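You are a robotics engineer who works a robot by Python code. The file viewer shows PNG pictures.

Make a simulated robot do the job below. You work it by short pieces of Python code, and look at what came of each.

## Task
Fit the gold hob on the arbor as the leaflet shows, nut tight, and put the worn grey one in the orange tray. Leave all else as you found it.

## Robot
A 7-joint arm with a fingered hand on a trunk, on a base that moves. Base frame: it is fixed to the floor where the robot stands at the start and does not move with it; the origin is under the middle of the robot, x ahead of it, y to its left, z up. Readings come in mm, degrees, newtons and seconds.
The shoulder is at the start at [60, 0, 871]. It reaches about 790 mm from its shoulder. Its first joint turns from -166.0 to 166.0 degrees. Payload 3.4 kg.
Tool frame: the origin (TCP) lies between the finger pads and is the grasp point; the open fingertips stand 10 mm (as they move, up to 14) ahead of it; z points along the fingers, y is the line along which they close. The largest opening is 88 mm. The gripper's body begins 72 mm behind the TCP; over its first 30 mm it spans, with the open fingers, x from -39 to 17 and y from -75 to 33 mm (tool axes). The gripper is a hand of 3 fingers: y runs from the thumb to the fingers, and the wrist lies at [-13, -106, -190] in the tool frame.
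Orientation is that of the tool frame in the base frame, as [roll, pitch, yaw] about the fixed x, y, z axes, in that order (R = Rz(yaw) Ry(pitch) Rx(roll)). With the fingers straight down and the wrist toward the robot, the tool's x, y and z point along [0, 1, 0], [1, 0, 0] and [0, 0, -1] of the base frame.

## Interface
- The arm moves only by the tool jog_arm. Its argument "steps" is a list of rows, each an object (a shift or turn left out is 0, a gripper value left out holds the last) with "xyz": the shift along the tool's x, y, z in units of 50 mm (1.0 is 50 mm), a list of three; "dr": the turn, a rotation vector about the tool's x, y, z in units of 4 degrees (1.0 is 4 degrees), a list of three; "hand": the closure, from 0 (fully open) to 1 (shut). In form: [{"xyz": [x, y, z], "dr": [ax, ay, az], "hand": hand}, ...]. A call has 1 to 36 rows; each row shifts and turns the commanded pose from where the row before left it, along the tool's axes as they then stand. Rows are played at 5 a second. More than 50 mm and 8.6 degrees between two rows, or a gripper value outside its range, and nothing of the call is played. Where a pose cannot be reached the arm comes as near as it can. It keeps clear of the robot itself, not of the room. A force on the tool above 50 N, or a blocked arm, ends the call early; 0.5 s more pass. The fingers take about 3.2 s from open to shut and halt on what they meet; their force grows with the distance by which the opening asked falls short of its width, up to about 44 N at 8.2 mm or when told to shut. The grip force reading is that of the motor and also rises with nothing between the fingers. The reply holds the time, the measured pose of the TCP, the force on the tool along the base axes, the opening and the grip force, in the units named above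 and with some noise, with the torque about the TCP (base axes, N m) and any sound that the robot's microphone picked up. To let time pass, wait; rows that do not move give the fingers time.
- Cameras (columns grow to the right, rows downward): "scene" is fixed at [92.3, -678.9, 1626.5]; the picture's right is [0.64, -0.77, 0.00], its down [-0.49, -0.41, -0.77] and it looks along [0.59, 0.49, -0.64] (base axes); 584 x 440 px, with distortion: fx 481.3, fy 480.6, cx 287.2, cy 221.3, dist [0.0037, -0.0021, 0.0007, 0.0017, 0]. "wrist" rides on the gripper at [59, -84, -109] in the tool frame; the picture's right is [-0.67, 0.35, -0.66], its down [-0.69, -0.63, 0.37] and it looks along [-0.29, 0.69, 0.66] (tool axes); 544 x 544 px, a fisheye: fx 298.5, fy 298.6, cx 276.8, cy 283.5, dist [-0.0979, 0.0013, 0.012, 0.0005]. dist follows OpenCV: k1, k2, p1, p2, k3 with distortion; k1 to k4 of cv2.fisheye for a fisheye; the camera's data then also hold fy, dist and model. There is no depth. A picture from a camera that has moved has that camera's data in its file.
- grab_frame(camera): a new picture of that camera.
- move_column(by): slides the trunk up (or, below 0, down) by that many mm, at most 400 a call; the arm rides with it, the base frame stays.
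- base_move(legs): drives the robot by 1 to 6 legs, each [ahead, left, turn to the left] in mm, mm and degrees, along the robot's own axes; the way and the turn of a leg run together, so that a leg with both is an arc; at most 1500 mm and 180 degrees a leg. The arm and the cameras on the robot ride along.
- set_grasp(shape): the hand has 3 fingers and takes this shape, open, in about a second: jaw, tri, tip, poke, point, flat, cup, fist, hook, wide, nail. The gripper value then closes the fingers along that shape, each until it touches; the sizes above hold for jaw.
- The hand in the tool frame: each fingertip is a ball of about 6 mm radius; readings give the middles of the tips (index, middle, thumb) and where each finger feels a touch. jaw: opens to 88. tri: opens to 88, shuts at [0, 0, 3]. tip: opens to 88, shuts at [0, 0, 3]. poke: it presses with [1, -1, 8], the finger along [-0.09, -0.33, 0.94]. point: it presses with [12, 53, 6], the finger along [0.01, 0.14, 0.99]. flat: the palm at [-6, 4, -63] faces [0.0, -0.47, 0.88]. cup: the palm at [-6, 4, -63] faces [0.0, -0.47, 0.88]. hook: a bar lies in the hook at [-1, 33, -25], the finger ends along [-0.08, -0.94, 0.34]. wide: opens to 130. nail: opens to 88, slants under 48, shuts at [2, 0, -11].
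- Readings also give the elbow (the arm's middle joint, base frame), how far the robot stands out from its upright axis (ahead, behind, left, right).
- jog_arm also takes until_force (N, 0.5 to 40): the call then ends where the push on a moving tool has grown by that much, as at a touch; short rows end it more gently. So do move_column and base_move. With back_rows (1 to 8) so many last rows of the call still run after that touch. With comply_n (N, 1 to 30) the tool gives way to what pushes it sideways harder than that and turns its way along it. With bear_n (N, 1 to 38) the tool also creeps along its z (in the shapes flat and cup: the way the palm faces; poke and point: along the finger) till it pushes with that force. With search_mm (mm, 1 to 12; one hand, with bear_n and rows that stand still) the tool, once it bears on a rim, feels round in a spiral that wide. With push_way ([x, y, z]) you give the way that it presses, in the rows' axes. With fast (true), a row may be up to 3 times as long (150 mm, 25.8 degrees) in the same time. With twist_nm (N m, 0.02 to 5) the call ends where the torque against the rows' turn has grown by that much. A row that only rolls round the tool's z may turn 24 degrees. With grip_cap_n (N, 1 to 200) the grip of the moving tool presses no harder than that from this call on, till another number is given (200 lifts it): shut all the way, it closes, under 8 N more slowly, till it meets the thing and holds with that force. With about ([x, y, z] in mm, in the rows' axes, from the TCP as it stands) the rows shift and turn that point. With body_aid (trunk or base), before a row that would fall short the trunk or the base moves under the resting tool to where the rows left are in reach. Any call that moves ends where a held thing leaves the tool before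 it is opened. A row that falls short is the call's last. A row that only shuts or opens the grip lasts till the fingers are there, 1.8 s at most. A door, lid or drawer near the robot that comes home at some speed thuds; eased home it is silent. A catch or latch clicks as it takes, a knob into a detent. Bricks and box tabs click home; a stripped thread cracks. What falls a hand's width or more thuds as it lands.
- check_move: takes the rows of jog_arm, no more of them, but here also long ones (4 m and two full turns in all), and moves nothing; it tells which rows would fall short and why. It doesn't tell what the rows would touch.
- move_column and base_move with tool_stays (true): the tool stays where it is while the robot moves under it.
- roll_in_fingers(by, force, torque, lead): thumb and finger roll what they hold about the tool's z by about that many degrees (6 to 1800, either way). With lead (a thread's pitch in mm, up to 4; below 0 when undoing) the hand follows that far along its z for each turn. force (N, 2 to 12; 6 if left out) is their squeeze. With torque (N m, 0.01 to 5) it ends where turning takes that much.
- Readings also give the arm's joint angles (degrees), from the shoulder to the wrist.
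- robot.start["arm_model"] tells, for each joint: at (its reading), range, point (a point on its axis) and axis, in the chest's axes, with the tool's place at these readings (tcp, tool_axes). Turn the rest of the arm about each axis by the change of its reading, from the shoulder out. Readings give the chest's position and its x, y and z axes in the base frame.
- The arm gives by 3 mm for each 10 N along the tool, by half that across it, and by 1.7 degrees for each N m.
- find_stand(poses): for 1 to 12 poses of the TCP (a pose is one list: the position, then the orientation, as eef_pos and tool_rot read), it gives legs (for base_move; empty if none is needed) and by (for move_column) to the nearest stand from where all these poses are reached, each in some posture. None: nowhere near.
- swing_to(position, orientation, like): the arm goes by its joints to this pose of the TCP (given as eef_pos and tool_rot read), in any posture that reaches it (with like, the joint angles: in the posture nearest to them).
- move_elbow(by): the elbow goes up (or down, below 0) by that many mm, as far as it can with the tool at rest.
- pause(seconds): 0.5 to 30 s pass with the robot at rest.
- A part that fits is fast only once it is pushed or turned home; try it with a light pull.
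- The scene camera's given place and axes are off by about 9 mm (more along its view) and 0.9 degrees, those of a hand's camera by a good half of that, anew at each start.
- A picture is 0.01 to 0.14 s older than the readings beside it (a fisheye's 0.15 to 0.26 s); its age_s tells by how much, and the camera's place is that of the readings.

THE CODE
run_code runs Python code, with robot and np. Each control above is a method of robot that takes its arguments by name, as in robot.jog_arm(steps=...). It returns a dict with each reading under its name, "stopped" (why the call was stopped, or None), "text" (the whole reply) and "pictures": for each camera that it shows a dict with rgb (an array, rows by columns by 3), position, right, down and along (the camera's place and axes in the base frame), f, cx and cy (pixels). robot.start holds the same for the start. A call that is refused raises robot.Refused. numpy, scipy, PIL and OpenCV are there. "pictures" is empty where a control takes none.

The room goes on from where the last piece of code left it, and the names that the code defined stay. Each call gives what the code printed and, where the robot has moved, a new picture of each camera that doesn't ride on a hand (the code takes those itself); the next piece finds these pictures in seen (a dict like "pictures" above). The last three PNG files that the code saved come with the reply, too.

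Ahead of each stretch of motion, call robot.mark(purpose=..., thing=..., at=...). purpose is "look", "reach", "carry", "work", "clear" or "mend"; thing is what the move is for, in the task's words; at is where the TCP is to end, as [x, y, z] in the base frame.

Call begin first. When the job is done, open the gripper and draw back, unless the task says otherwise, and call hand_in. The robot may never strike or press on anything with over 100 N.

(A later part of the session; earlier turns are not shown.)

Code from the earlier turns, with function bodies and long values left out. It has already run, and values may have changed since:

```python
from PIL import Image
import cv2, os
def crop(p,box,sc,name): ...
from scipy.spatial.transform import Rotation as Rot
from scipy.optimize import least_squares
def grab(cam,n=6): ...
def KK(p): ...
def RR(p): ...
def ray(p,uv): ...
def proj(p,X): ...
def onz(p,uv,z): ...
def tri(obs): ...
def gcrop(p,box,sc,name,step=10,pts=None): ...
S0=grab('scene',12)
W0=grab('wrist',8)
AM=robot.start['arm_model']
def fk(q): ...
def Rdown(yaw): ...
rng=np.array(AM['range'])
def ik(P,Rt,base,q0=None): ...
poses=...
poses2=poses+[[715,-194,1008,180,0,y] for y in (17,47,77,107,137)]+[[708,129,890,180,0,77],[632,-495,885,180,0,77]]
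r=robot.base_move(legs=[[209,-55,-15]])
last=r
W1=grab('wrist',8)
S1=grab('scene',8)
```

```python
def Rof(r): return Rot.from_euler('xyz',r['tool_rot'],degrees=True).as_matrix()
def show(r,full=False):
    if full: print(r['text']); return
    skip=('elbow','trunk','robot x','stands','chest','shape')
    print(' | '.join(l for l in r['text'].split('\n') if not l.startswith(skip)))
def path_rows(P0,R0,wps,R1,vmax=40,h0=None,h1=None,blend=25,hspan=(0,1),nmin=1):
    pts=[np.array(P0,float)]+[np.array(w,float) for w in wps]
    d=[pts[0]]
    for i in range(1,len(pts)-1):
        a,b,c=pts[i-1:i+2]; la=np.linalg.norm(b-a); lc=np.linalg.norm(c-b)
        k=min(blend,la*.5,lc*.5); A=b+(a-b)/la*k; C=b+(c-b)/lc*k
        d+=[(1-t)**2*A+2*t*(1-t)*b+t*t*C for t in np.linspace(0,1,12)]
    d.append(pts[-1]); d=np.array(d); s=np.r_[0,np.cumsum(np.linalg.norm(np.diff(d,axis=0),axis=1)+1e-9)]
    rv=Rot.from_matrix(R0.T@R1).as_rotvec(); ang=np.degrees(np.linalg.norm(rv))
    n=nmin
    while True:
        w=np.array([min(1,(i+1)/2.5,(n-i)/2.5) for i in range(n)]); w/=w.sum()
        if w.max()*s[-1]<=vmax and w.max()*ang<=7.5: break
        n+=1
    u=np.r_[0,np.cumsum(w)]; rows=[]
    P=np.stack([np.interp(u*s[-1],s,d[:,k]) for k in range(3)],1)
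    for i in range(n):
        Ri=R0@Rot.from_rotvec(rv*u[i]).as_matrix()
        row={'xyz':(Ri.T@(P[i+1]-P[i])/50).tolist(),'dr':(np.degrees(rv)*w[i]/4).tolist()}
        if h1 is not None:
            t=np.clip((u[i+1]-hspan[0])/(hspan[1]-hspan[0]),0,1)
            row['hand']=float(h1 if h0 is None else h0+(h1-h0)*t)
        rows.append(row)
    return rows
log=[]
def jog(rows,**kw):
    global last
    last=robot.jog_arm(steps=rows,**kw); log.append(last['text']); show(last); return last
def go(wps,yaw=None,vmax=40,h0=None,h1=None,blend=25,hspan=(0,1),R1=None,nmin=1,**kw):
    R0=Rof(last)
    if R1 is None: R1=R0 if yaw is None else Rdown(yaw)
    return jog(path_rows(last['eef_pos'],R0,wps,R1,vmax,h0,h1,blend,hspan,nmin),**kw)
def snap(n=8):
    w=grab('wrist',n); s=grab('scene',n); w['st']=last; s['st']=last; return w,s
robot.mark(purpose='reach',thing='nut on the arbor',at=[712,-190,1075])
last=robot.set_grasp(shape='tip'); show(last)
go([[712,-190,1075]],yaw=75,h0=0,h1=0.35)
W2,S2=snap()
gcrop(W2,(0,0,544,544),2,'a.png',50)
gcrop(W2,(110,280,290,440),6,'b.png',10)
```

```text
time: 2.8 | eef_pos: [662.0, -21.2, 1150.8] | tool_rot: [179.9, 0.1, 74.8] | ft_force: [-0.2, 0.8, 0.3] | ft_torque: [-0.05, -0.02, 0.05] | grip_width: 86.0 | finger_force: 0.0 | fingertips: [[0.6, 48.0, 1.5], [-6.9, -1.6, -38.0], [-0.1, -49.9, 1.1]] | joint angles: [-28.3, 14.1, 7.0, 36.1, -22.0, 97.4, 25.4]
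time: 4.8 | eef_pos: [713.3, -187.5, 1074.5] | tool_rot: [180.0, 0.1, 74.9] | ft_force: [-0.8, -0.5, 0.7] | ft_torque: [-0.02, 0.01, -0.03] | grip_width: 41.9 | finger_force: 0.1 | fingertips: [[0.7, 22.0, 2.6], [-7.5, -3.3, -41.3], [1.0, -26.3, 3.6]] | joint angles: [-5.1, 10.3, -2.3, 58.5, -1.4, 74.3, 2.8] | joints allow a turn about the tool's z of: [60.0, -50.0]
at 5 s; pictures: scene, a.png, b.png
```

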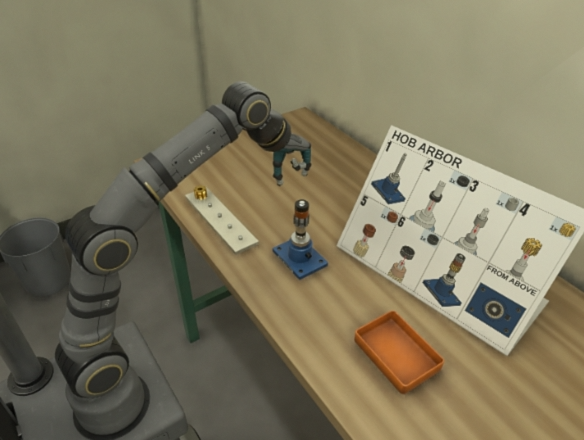

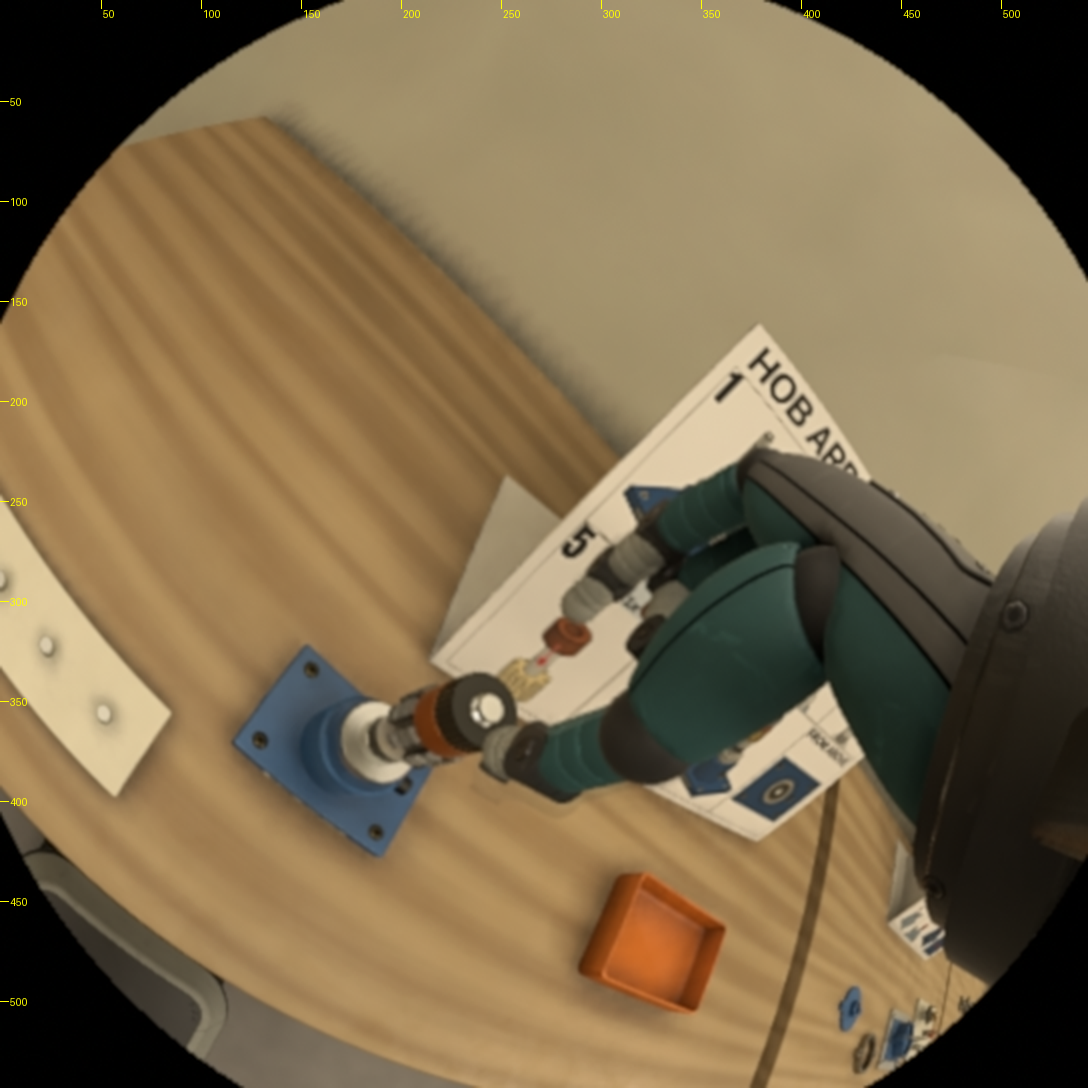

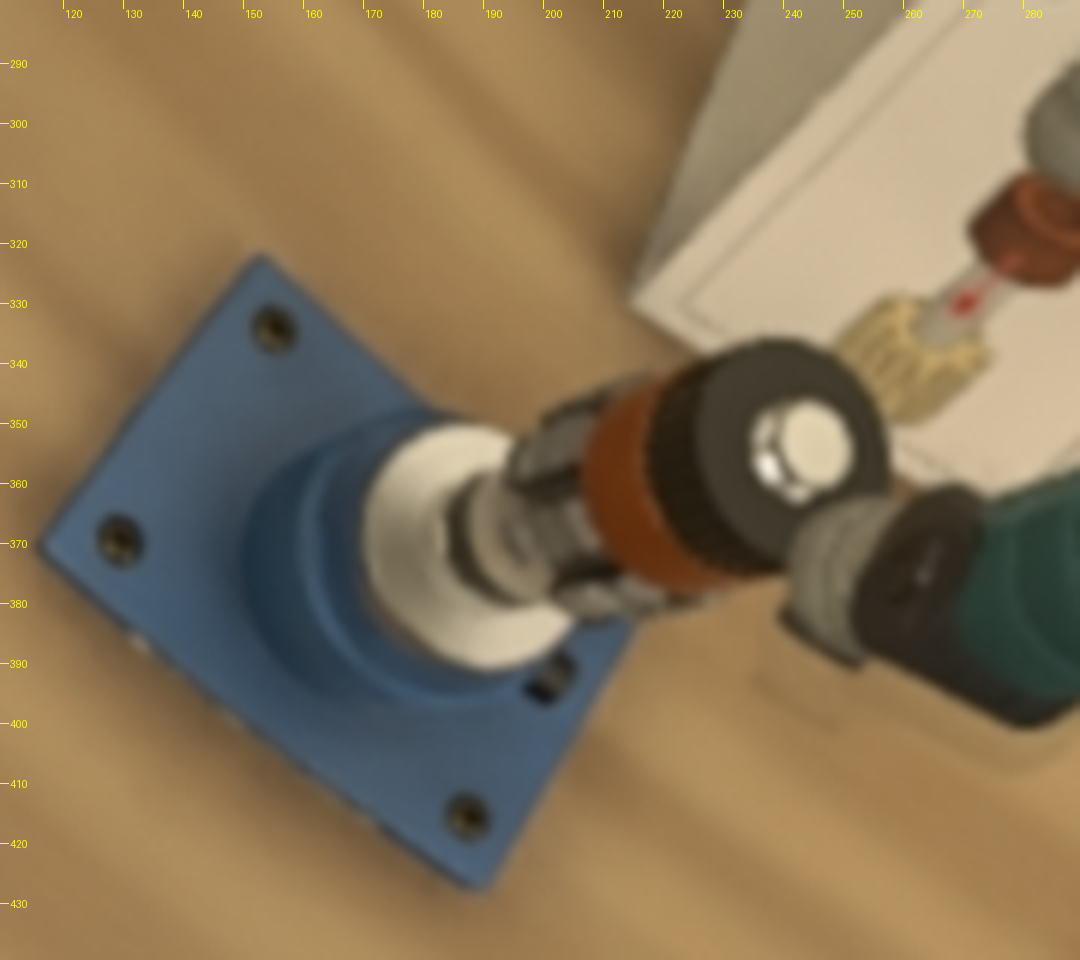

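```python
def mosaic(items,name,half=10,sc=12,cols=4):
    from PIL import ImageDraw
    sz=2*half*sc; rows=(len(items)+cols-1)//cols
    M=Image.new('RGB',(cols*(sz+4),rows*(sz+4)))
    for i,it in enumerate(items):
        lab,p,(u,v)=it[:3]
        A=np.array([[1/sc,0,u-(sz/2-.5)/sc],[0,1/sc,v-(sz/2-.5)/sc]])
        im=Image.fromarray(cv2.warpAffine(p['rgb'],A,(sz,sz),flags=cv2.INTER_CUBIC|cv2.WARP_INVERSE_MAP))
        d=ImageDraw.Draw(im); c=sz/2
        d.line([(c-5,c),(c+5,c)],fill=(255,0,255)); d.line([(c,c-5),(c,c+5)],fill=(255,0,255))
        d.text((3,3),'%s %.1f %.1f'%(lab,u,v),fill=(0,255,255))
        if len(it)>3:
            for a,b in it[3]:
                X=c+(a-u)*sc;Y=c+(b-v)*sc; d.ellipse([X-1,Y-1,X+1,Y+1],fill=(0,255,0))
        M.paste(im,((i%cols)*(sz+4),(i//cols)*(sz+4)))
    M.save(name)
V={'S':S0,'W0':W0,'W1':W1,'W2':W2}
obs={
'gold':{'S':(199.5,188.4),'W0':(259.3,271),'W1':(68.4,286)},
'p1':{'S':(209.4,203.8),'W0':(267.6,297),'W1':(91,316.3)},
'p2':{'S':(219,214.1),'W0':(282.6,318),'W1':(116.6,341.6)},
'p3':{'S':(229.2,225.1),'W0':(296.8,338.3),'W1':(143.2,365.8),'W2':(22.7,322)},
'p4':{'S':(240,236.4),'W1':(170.8,388),'W2':(51.5,356.2)},
'top':{'S':(301.4,201.6),'W0':(404.5,359.5),'W2':(244.9,353.5)},
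'rA':{'S':(184.3,194.6),'W0':(231.5,271.5),'W1':(42.5,292.5)},
'rC':{'S':(258.7,240.6),'W1':(195,383.5),'W2':(85.7,356)},
'rD':{'S':(235,251.7),'W1':(175.7,417.2),'W2':(57.3,398.2)},
'hA':{'S':(278.7,248),'W1':(226,389),'W2':(129.5,369.5)},
'hB':{'W1':(240.6,362.6),'W2':(155.2,334.3)},
'hC':{'S':(300.3,270.6),'W0':(354.7,394),'W2':(187.4,415.5)},
'lBL':{'S':(336,245),'W1':(277,354.5),'W2':(214,329.7)},
'lBR':{'S':(507,355.3),'W0':(418.3,426),'W1':(384.7,416),'W2':(378.3,420.3)},
'lTL':{'S':(390.5,124.3),'W2':(379.2,160.8)},
}
its=[(k+' '+c,V[c],uv) for k in obs for c,uv in obs[k].items()]
mosaic(its[:16],'a.png');mosaic(its[16:32],'b.png');mosaic(its[32:],'c.png')
```

```text
at 5 s; pictures: a.png, b.png, c.png
```

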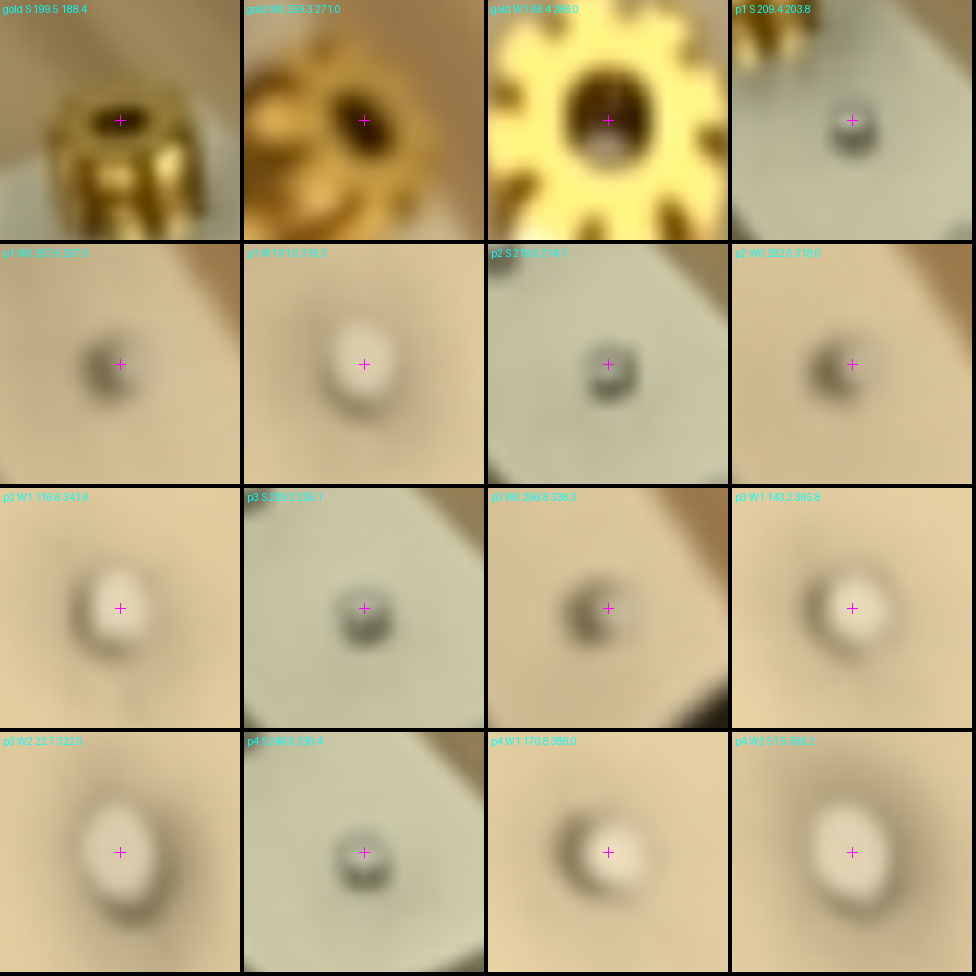

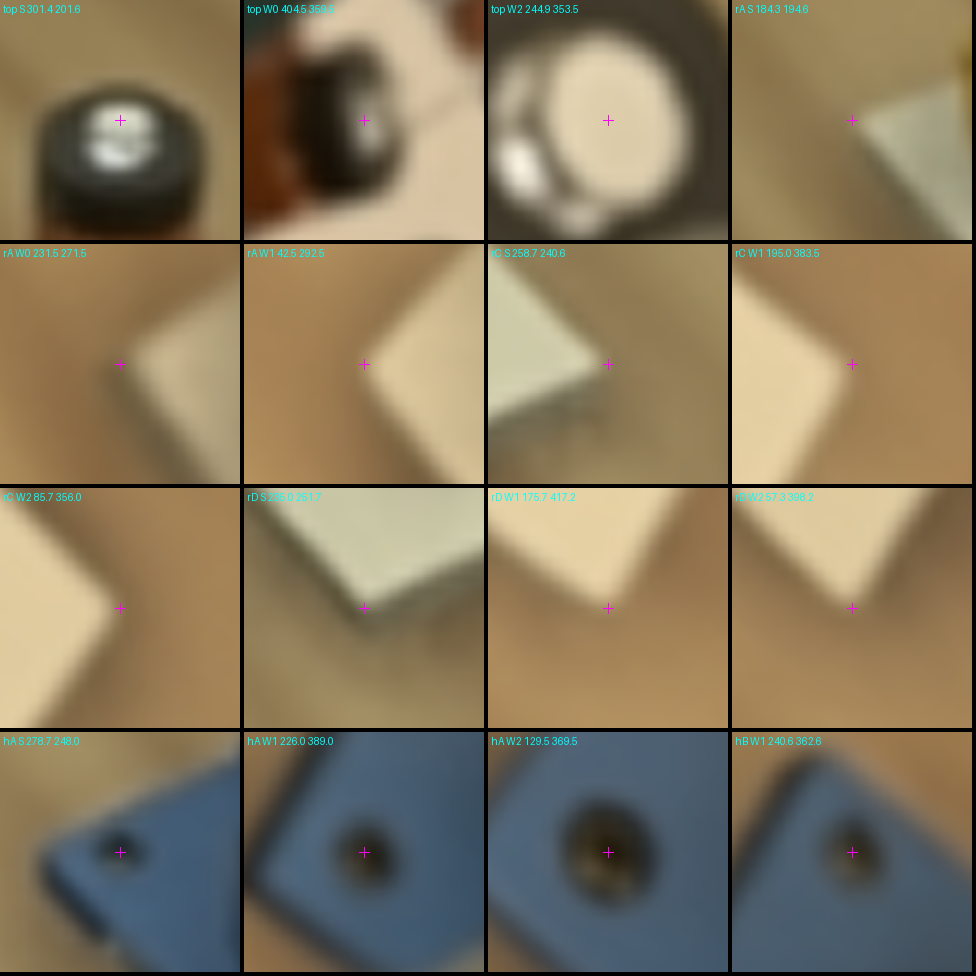

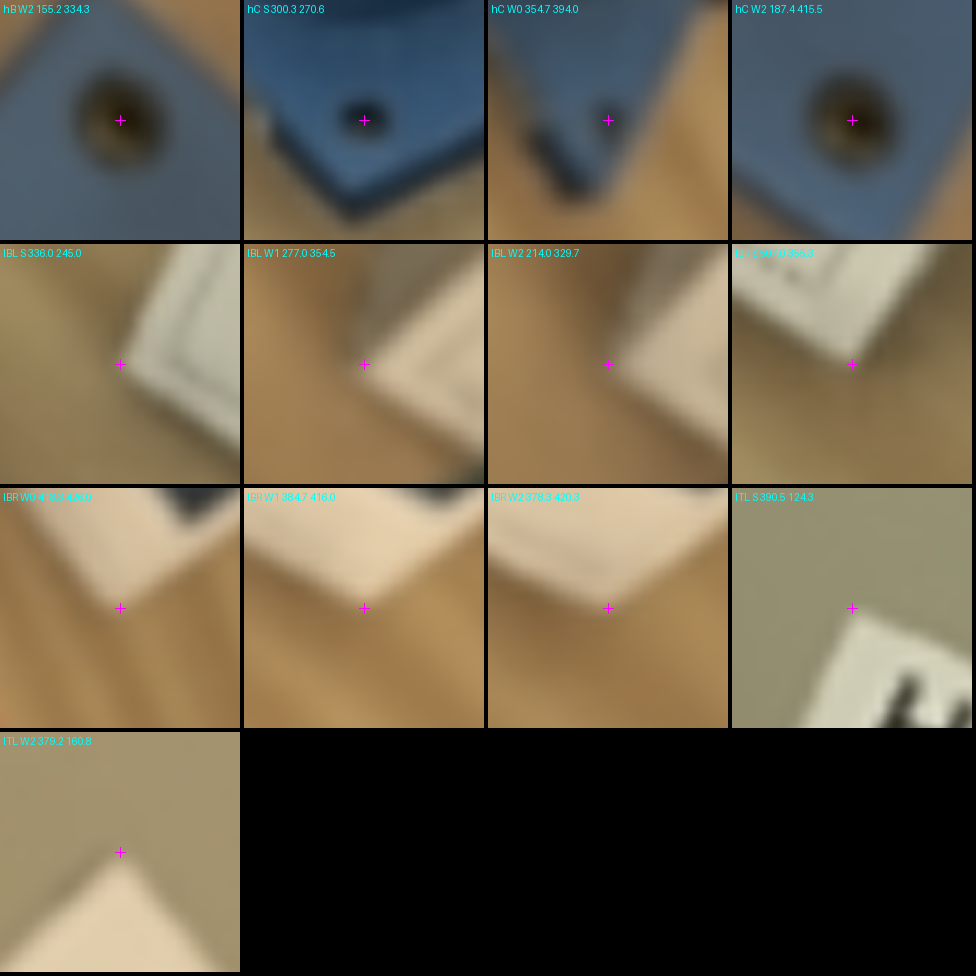

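```python
obs['top']['W2']=(245.5,353.6); obs['gold']['W1']=(68.4,285.8); obs['gold']['W0']=(259.1,271.3)
obs['p4']['W1']=(171.2,388.1); obs['p3']['W1']=(143.5,365.8); obs['p1']['W1']=(91,316.0);obs['p3']['W0']=(297.2,338.3);obs['p2']['W0']=(282.9,318);obs['p1']['W0']=(268,297)
def tipsW(st): return np.array(st['eef_pos'])+np.array(st['fingertips'])@Rof(st).T
def ball(p,C,r,n=24):
    d=C-p['position']; d/=np.linalg.norm(d); a=np.cross(d,[0.1,0.2,1]); a/=np.linalg.norm(a); b=np.cross(d,a)
    t=np.linspace(0,2*np.pi,n,endpoint=False); return proj(p,C+r*(np.outer(np.cos(t),a)+np.outer(np.sin(t),b)))
its=[]
for n,p in [('S0',S0),('S1',S1),('S2',S2)]:
    T=tipsW(p['st'])
    for i in (0,2): its.append((n+' '+str(i),p,proj(p,T[i])[0],np.vstack([ball(p,t,6) for t in T])))
mosaic(its,'a.png',half=14,sc=12,cols=3)
its=[]
for n,p in [('W1',W1),('W2',W2)]:
    T=tipsW(p['st'])
    for i in (0,2): its.append((n+' '+str(i),p,proj(p,T[i])[0],np.vstack([ball(p,t,6) for t in T])))
mosaic(its,'b.png',half=32,sc=8,cols=2)
for p in (W0,W1,W2):
    st=p['st']; print(Rof(st).T@(p['position']-st['eef_pos']), np.round((Rof(st).T@RR(p)).T,4).tolist())
print([robot.grab_frame(camera='wrist')['pictures']['wrist']['position'] for i in range(3)])
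```

```text
[  59.05  -83.3  -107.4 ] [[-0.6691, 0.3494, -0.6559], [-0.6864, -0.6287, 0.3655], [-0.2847, 0.6948, 0.6605]]
[  59.5   -83.89 -109.4 ] [[-0.669, 0.3478, -0.6568], [-0.6864, -0.6281, 0.3665], [-0.2852, 0.6961, 0.659]]
[  58.91  -83.78 -108.9 ] [[-0.6707, 0.3485, -0.6548], [-0.6846, -0.6305, 0.3657], [-0.2853, 0.6937, 0.6614]]
[array([ 647.8, -108.6, 1183.3]), array([ 647.8, -108.6, 1183.3]), array([ 647.8, -108.6, 1183.3])]
at 5 s; pictures: a.png, b.png
```

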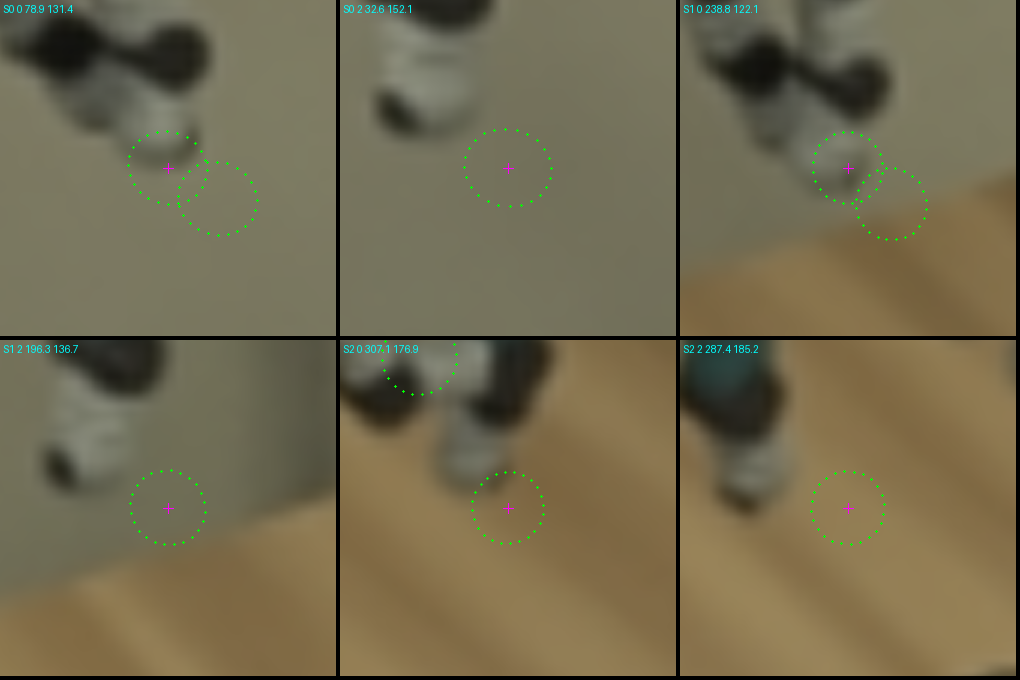

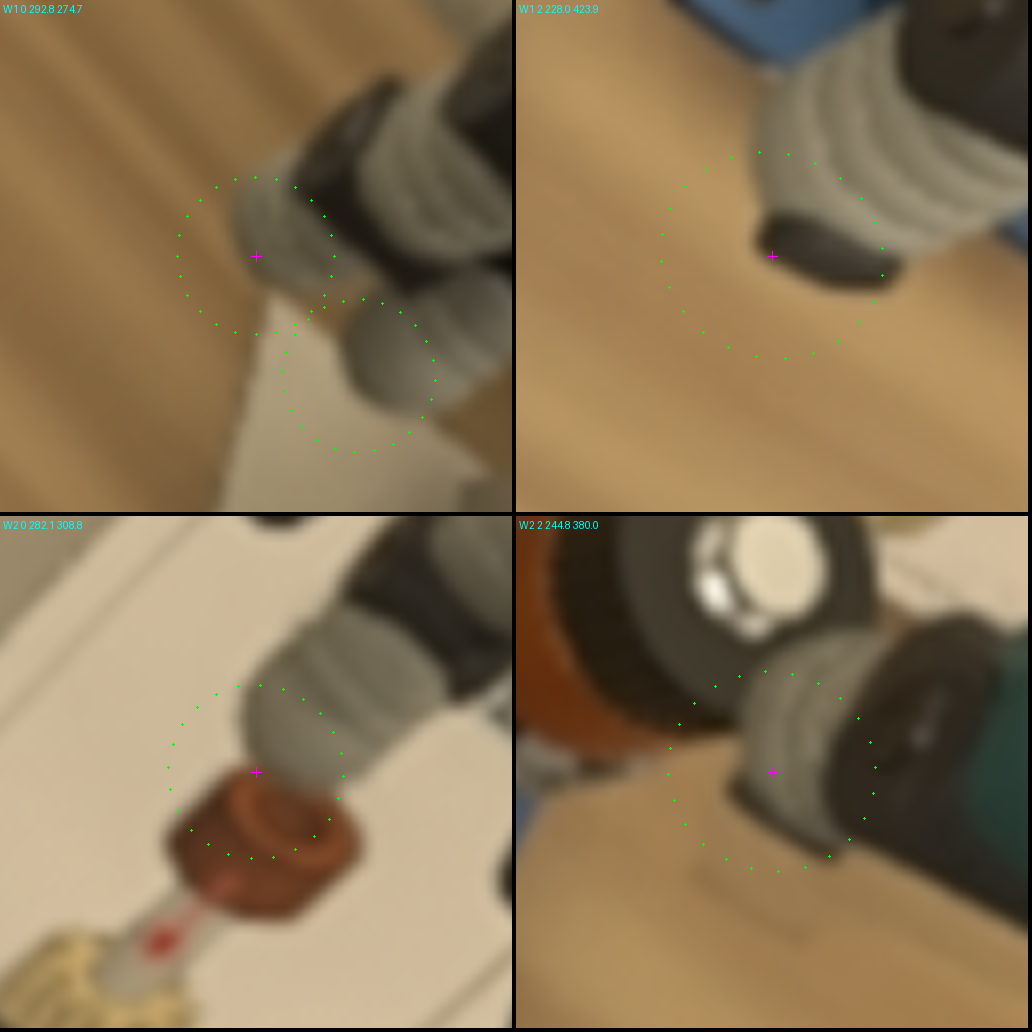

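```python
last=robot.pause(seconds=0.5); show(last)
W2b,S2b=snap()
print(W2b['position'],W2['position'],W2b['along'],W2['along'])
its=[]
for n,p in [('S2',S2b)]:
    T=tipsW(p['st'])
    for i in (0,2): its.append((n+' '+str(i),p,proj(p,T[i])[0],np.vstack([ball(p,t,6) for t in T])))
mosaic(its,'a.png',half=14,sc=12,cols=3)
its=[]
for n,p in [('W2',W2b)]:
    T=tipsW(p['st'])
    for i in (0,2): its.append((n+' '+str(i),p,proj(p,T[i])[0],np.vstack([ball(p,t,6) for t in T])))
mosaic(its,'b.png',half=32,sc=8,cols=2)
```

```text
time: 5.6 | eef_pos: [713.2, -187.2, 1074.8] | tool_rot: [180.0, 0.1, 74.8] | ft_force: [0.6, -0.7, -0.7] | mean force: [0.46, -0.21, -0.2] | ft_torque: [-0.01, -0.03, -0.02] | grip_width: 61.0 | finger_force: 0.1 | fingertips: [[0.5, 34.4, 4.5], [-8.8, -2.6, -39.2], [-0.1, -36.3, 2.5]] | joint angles: [-5.2, 10.2, -2.3, 58.5, -1.5, 74.3, 2.9]
[ 647.8 -108.4 1183.4] [ 647.81 -108.61 1183.3 ] [ 0.6  -0.46 -0.66] [ 0.6  -0.46 -0.66]
at 6 s; pictures: scene, a.png, b.png
```

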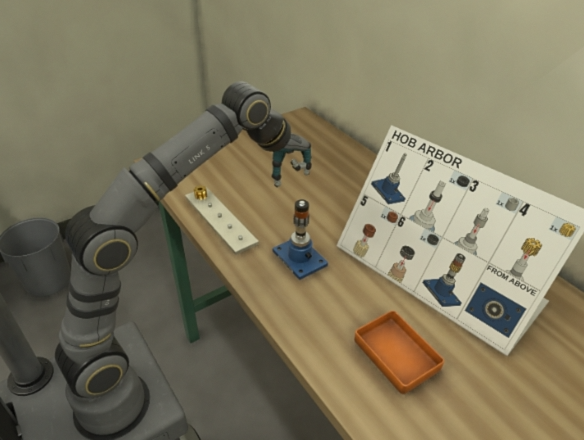

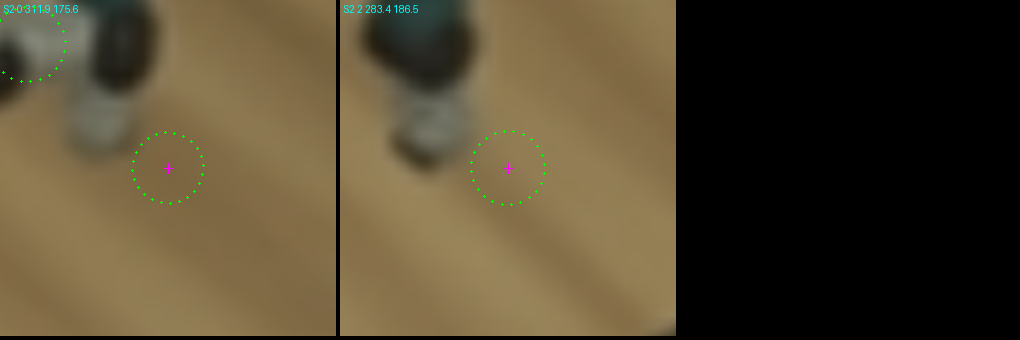

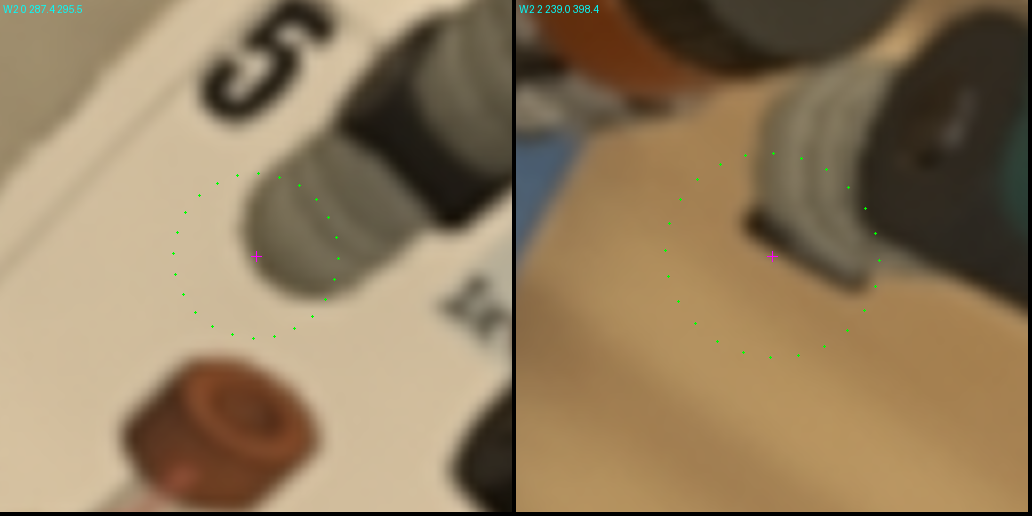

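```python
V['W2']=W2
tipobs=[(S0,0,(73,125.3)),(S0,1,(78,128)),(S0,2,(26,145.5)),(S1,0,(232.8,117.6)),(S1,1,(237.4,121)),(S1,2,(189.8,132.2)),(S2b,0,(306.2,171.9)),(S2b,2,(277.1,183.3)),
(W1,0,(299.5,270.3)),(W1,1,(313,285)),(W1,2,(239,412)),(W2b,0,(295.6,291)),(W2b,2,(250,388))]
cal={'w':np.zeros(6),'s':np.zeros(6)}
def cor(p,c=None,e=None):
    c=cal if c is None else c
    d=c['w' if p['model']=='fisheye' else 's']
    if e is not None: d=d+e
    R=Rot.from_matrix(RR(p)).as_matrix(); q=dict(p); q['position']=p['position']+R@d[:3]
    R=R@Rot.from_rotvec(np.radians(d[3:])).as_matrix(); q['right'],q['down'],q['along']=R.T; return q
extra=[]
def bundle(verbose=True):
    global cal,PT
    names=list(obs); X0=np.array([tri([(cor(V[c]),uv) for c,uv in obs[k].items()])[0] for k in names])
    vs=[v for v in V if v!='S']
    def f(x,det=False):
        c={'w':x[:6],'s':x[6:12]}; E=x[12:12+6*len(vs)].reshape(-1,6); X=dict(zip(names,x[12+6*len(vs):].reshape(-1,3)))
        C={v:cor(V[v],c,E[i]) for i,v in enumerate(vs)}; C['S']=cor(S0,c)
        res=[x[:3]/4,x[3:6]/.4,x[6:9]/8,x[9:12]/.7]
        for i,v in enumerate(vs): res+=[E[i,:3]/(1.0 if v=='W0' else .2),E[i,3:]/(.1 if v=='W0' else .04)]
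        for k in names:
            for v,uv in obs[k].items():
                e=proj(C[v],X[k])[0]-uv; res.append(e/.35)
                if det and np.abs(e).max()>.6: print(k,v,e)
        for p,i,uv in tipobs:
            e=proj(cor(p,c),tipsW(p['st'])[i])[0]-uv; res.append(e/(2 if p['model']=='fisheye' else .7))
            if det: print('tip',e,end=';')
        pz=np.array([X[k][2] for k in ('p1','p2','p3','p4')]); res.append((pz-pz.mean())/.2)
        for g in (('rA','rC','rD'),('hA','hB','hC'),('lBL','lBR')):
            pz=np.array([X[k][2] for k in g]); res.append((pz-pz.mean())/.3)
        for fn in extra: res.append(np.atleast_1d(fn(X,c)))
        return np.concatenate(res)
    s=least_squares(f,np.r_[cal['w'],cal['s'],np.zeros(6*len(vs)),X0.ravel()],loss='soft_l1',f_scale=2)
    sd=np.sqrt(np.diag(np.linalg.inv(s.jac.T@s.jac)))
    cal={'w':s.x[:6],'s':s.x[6:12]}; PT=dict(zip(names,s.x[12+6*len(vs):].reshape(-1,3)))
    if verbose:
        f(s.x,True); print('\n',cal,sd[:12],s.cost,len(s.fun))
        for k,e in zip(names,sd[12+6*len(vs):].reshape(-1,3)): print(k,PT[k],e)
bundle()
print((PT['hB']+PT['hC'])/2)
```

```text
top W0 [ 1.5  -0.62]
lBL W1 [-0.86  0.35]
tip [-0.21  0.02];tip [-1.09 -0.05];tip [-0.22  0.1 ];tip [0.65 0.12];tip [-0.39 -0.2 ];tip [ 0.68 -0.31];tip [-0.09  0.22];tip [ 0.21 -0.52];tip [-0.49  1.13];tip [-1.87  0.8 ];tip [ 1.18 -0.53];tip [-1.43  0.05];tip [ 0.34 -0.75];
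 {'w': array([-3.99,  2.6 , -9.17,  0.08, -0.15,  0.07]), 's': array([10.02, -0.45,  0.6 , -0.46,  0.16, -0.59])} [0.65 0.69 0.92 0.15 0.16 0.18 4.05 3.62 2.52 0.21 0.24 0.09] 33.24766117842201 158
gold [720.51 126.1  888.28] [1.42 0.97 1.56]
p1 [708.12  77.79 869.97] [1.32 0.93 1.23]
p2 [695.58  29.24 869.99] [1.22 0.89 1.23]
p3 [683.2  -18.98 869.98] [1.09 0.85 1.22]
p4 [670.7  -67.32 869.99] [1.03 0.82 1.22]
top [ 721.03 -206.71 1013.77] [0.78 0.77 1.14]
rA [697.37 162.61 861.97] [1.51 1.07 1.29]
rC [ 694.03 -104.16  861.98] [1.07 0.84 1.28]
rD [632.59 -88.38 861.92] [1.01 0.83 1.27]
hA [ 705.26 -157.01  863.27] [1.05 0.83 1.36]
hB [ 758.86 -171.87  863.29] [1.19 0.89 1.38]
hC [ 682.31 -239.59  863.31] [0.99 0.92 1.36]
lBL [ 806.85 -246.72  856.13] [1.41 1.06 1.86]
lBR [ 770.57 -665.36  856.1 ] [1.63 2.1  1.9 ]
lTL [ 956.05 -259.75 1115.25] [1.65 1.13 1.3 ]
[ 720.58 -205.73  863.3 ]
at 6 s; pictures: none, as the robot has not moved
```

```python
def circ(p,C,r,n=48):
    t=np.linspace(0,2*np.pi,n,endpoint=False); return proj(cor(p),np.array(C)+r*np.stack([np.cos(t),np.sin(t),0*t],1))
AX=PT['top'][:2].copy()
def stackpts(p,L,xy=None,n=48): 
    xy=AX if xy is None else xy
    return np.vstack([circ(p,[*xy,z],r,n) for z,r in L])
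L=[(1013.8,5),(1007,14),(995,14),(977,14),(951,16)]
gcrop(W2b,(180,325,270,395),12,'a.png',10,stackpts(W2b,L))
gcrop(S0,(280,192,322,245),20,'b.png',10,stackpts(S0,L))
```

```text
at 6 s; pictures: a.png, b.png
```

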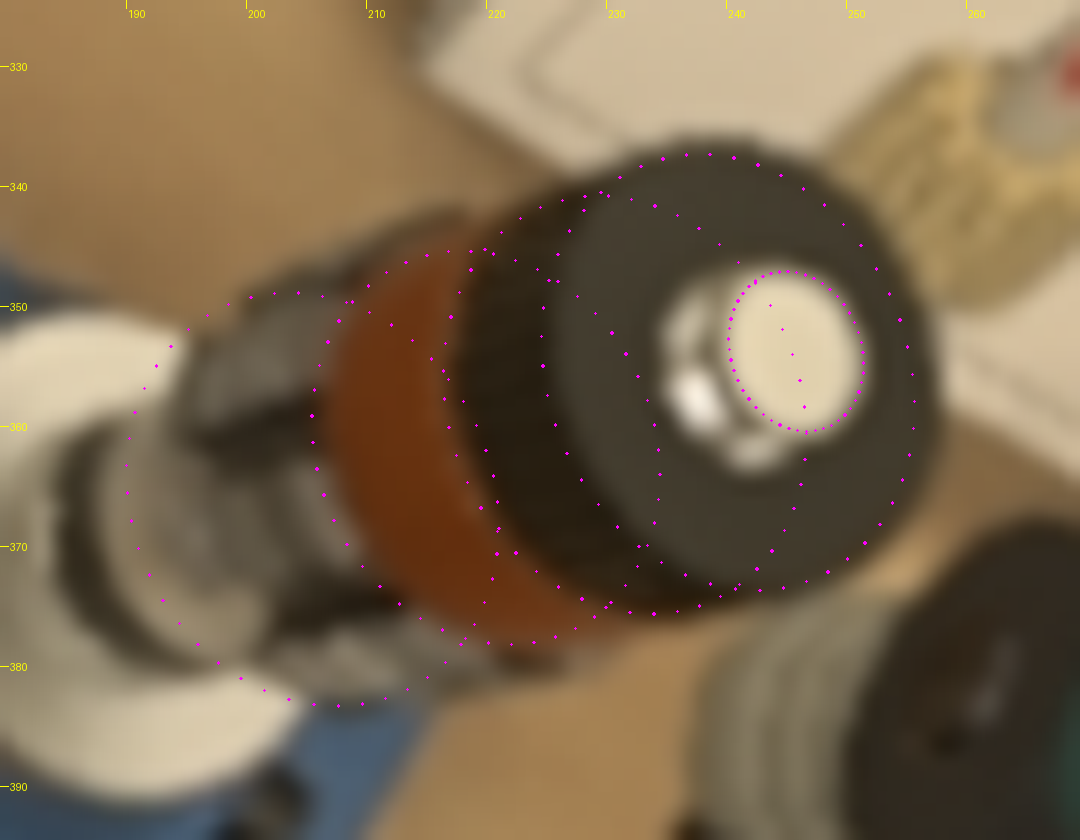

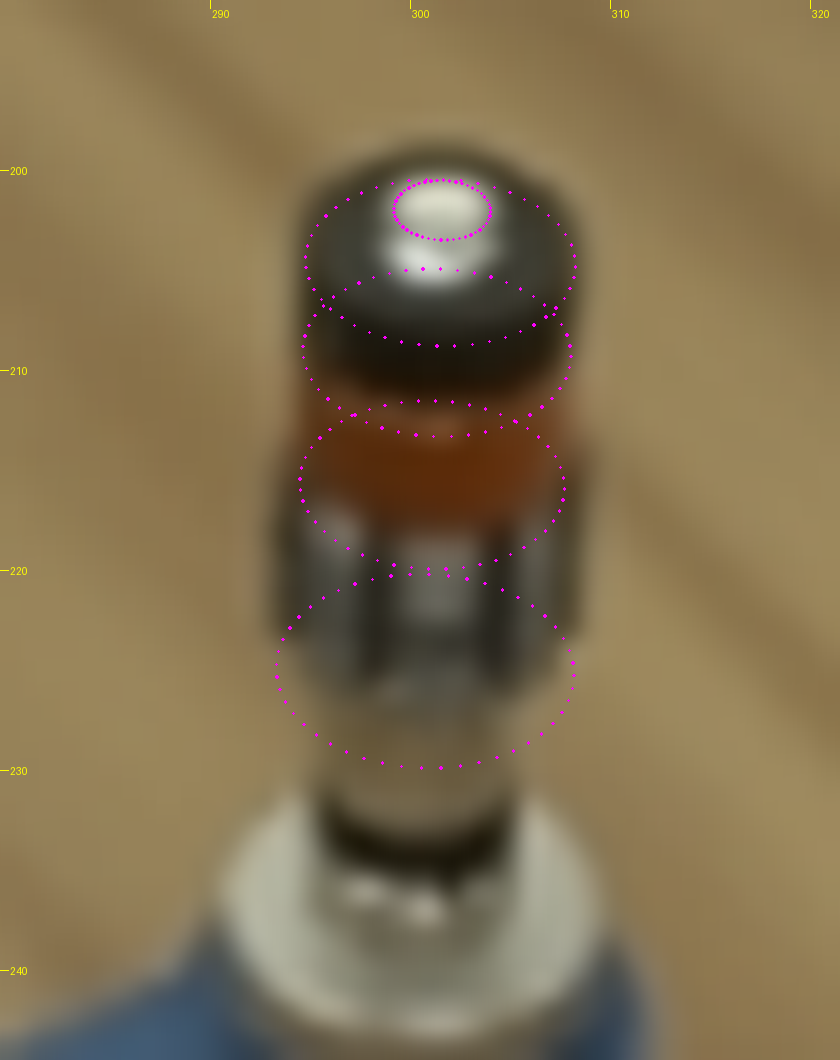

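```python
Rt=Rdown(75)
tgt=np.array([720.9,-206.5,1007.5])-Rt@np.array([0.3,-1,0])
robot.mark(purpose='reach',thing='nut on the arbor',at=tgt.tolist())
go([tgt+[0,0,30],tgt],yaw=75,vmax=20,h1=0.45)
W3,S3=snap()
print(tgt,W3['position'])
L=[(1014,5),(1009.7,14.5),(997.7,14.5),(980.5,14.5),(956.5,17)]
gcrop(W3,(200,270,330,410),8,'a.png',10,stackpts(W3,L))
gcrop(S3,(265,170,335,245),12,'b.png',10)
```

```text
time: 7.6 | eef_pos: [719.8, -208.2, 1006.8] | tool_rot: [-180.0, 0.1, 75.4] | ft_force: [0.0, 1.1, -0.7] | ft_torque: [0.02, -0.03, -0.01] | grip_width: 47.8 | finger_force: 0.0 | fingertips: [[0.3, 29.8, 4.6], [-7.4, -2.9, -40.2], [-0.3, -31.2, 2.7]] | joint angles: [-3.0, 6.9, -3.1, 76.0, 0.6, 60.2, -0.6] | joints allow a turn about the tool's z of: [80.0, -70.0]
[ 721.79 -207.05 1007.5 ] [ 654.9 -131.6 1116. ]
at 8 s; pictures: scene, a.png, b.png
```

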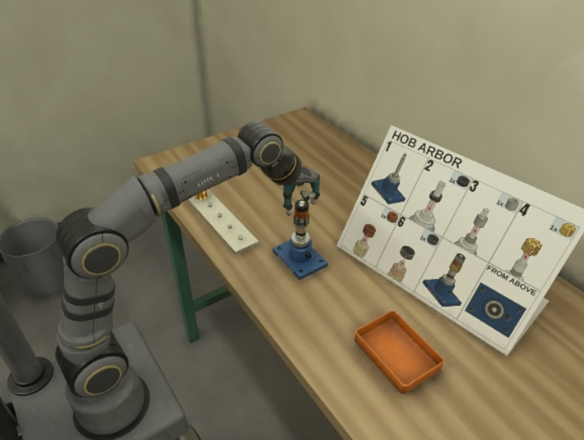

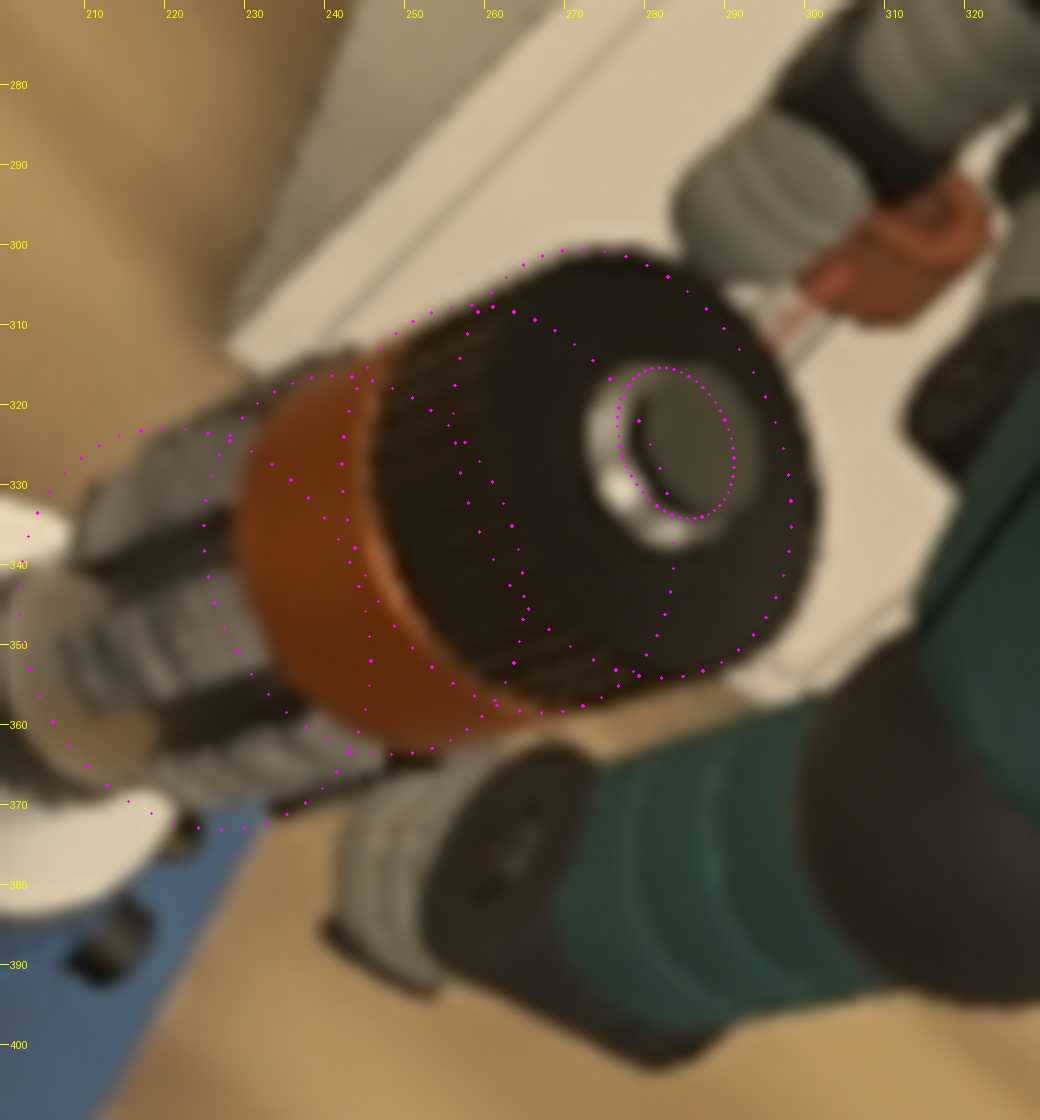

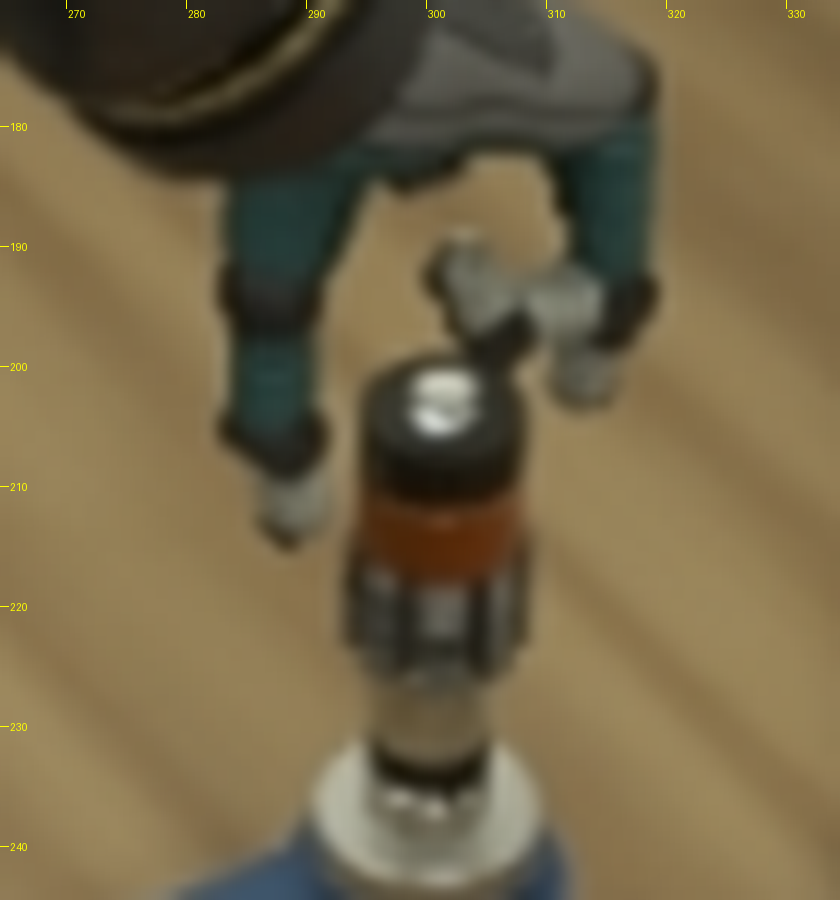

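```python
def predict(p,names,fn='a.png',half=10,sc=12):
    its=[(k,p,proj(cor(p),PT[k])[0]) for k in names]
    its=[i for i in its if 0<i[2][0]<544 and 0<i[2][1]<544]
    mosaic(its,fn,half,sc)
predict(W3,['top','hA','hB','hC','lBL','lBR','lTL','p4','p3','rC','rD'])
gcrop(W3,(0,0,544,544),2,'b.png',50)
```

```text
at 8 s; pictures: a.png, b.png
```

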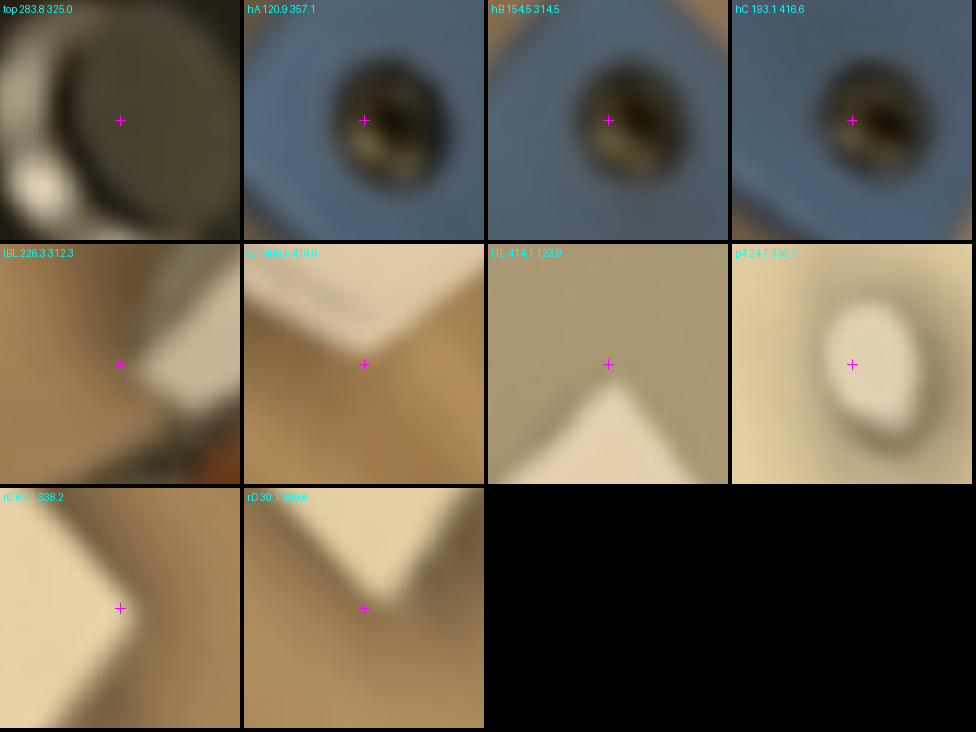

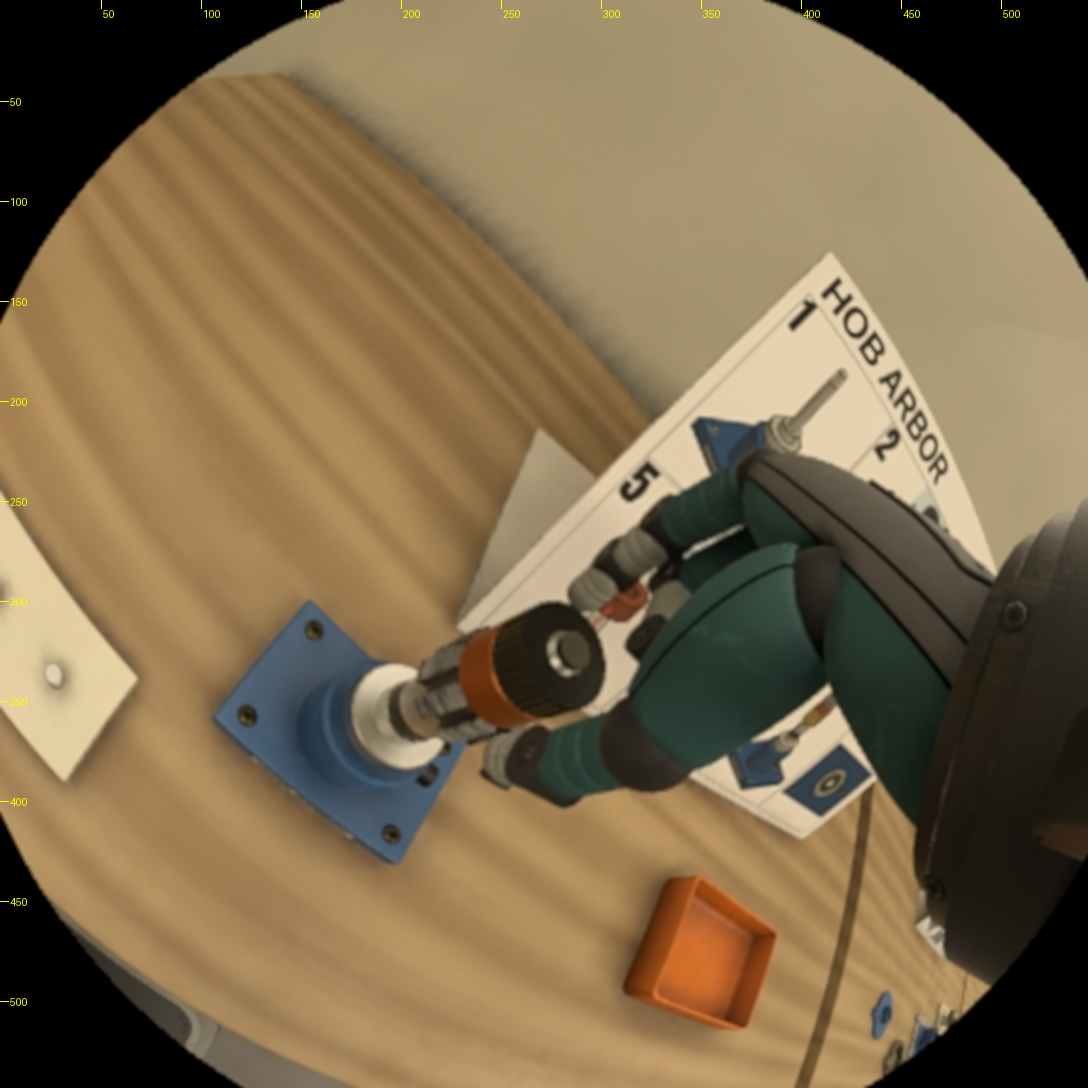

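```python
V['W3']=W3
for k,uv in {'top':(286.9,324.2),'hA':(123.2,357.4),'hB':(156.6,314.7),'hC':(195.1,416.7),'lBL':(227.5,312.9),'lBR':(400.6,418.6),'lTL':(414.7,124.7),'p4':(26.3,336.7),'rC':(68.9,338.7),'rD':(31.9,390.8)}.items(): obs[k]['W3']=uv
tipobs+=[(S3,0,(313,200.7)),(S3,2,(288.8,211.2))]
bundle()
print((PT['hB']+PT['hC'])/2)
```

```text
top W0 [ 1.68 -0.78]
lBL W1 [-0.94  0.49]
lBR W3 [0.28 0.72]
tip [-0.11 -0.14];tip [-0.98 -0.2 ];tip [ 0.05 -0.1 ];tip [0.45 0.21];tip [-0.59 -0.11];tip [ 0.67 -0.28];tip [-0.57  0.24];tip [-0.1  -0.55];tip [-0.29  0.92];tip [-1.7   0.58];tip [ 2.16 -0.89];tip [-1.14 -0.2 ];tip [ 1.2  -1.13];tip [-0.66  1.08];tip [0.24 0.33];
 {'w': array([-4.78,  2.92, -9.36,  0.14,  0.04,  0.13]), 's': array([ 6.69, -1.57, -3.41, -0.54,  0.41, -0.64])} [0.62 0.6  0.85 0.11 0.14 0.17 3.88 3.52 2.19 0.2  0.22 0.08] 48.22482673450107 188
gold [721.75 125.76 886.93] [1.31 0.89 1.46]
p1 [709.26  77.3  868.71] [1.2  0.85 1.09]
p2 [696.64  28.63 868.74] [1.1  0.82 1.09]
p3 [684.17 -19.71 868.73] [0.97 0.78 1.08]
p4 [671.69 -68.12 868.74] [0.87 0.73 1.08]
top [ 721.34 -207.4  1014.08] [0.7  0.67 0.93]
rA [698.61 162.34 860.54] [1.39 0.97 1.15]
rC [ 694.92 -105.27  860.58] [0.88 0.72 1.14]
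rD [633.43 -89.29 860.5 ] [0.85 0.74 1.12]
hA [ 706.15 -158.46  862.3 ] [0.85 0.7  1.2 ]
hB [ 760.02 -173.44  862.31] [0.97 0.73 1.22]
hC [ 682.93 -241.19  862.38] [0.78 0.78 1.19]
lBL [ 807.75 -248.41  855.38] [1.18 0.87 1.61]
lBR [ 771.88 -668.97  855.4 ] [1.41 1.83 1.64]
lTL [ 957.4  -261.36 1115.85] [1.47 1.01 1.12]
[ 721.48 -207.31  862.35]
at 8 s; pictures: none, as the robot has not moved
```

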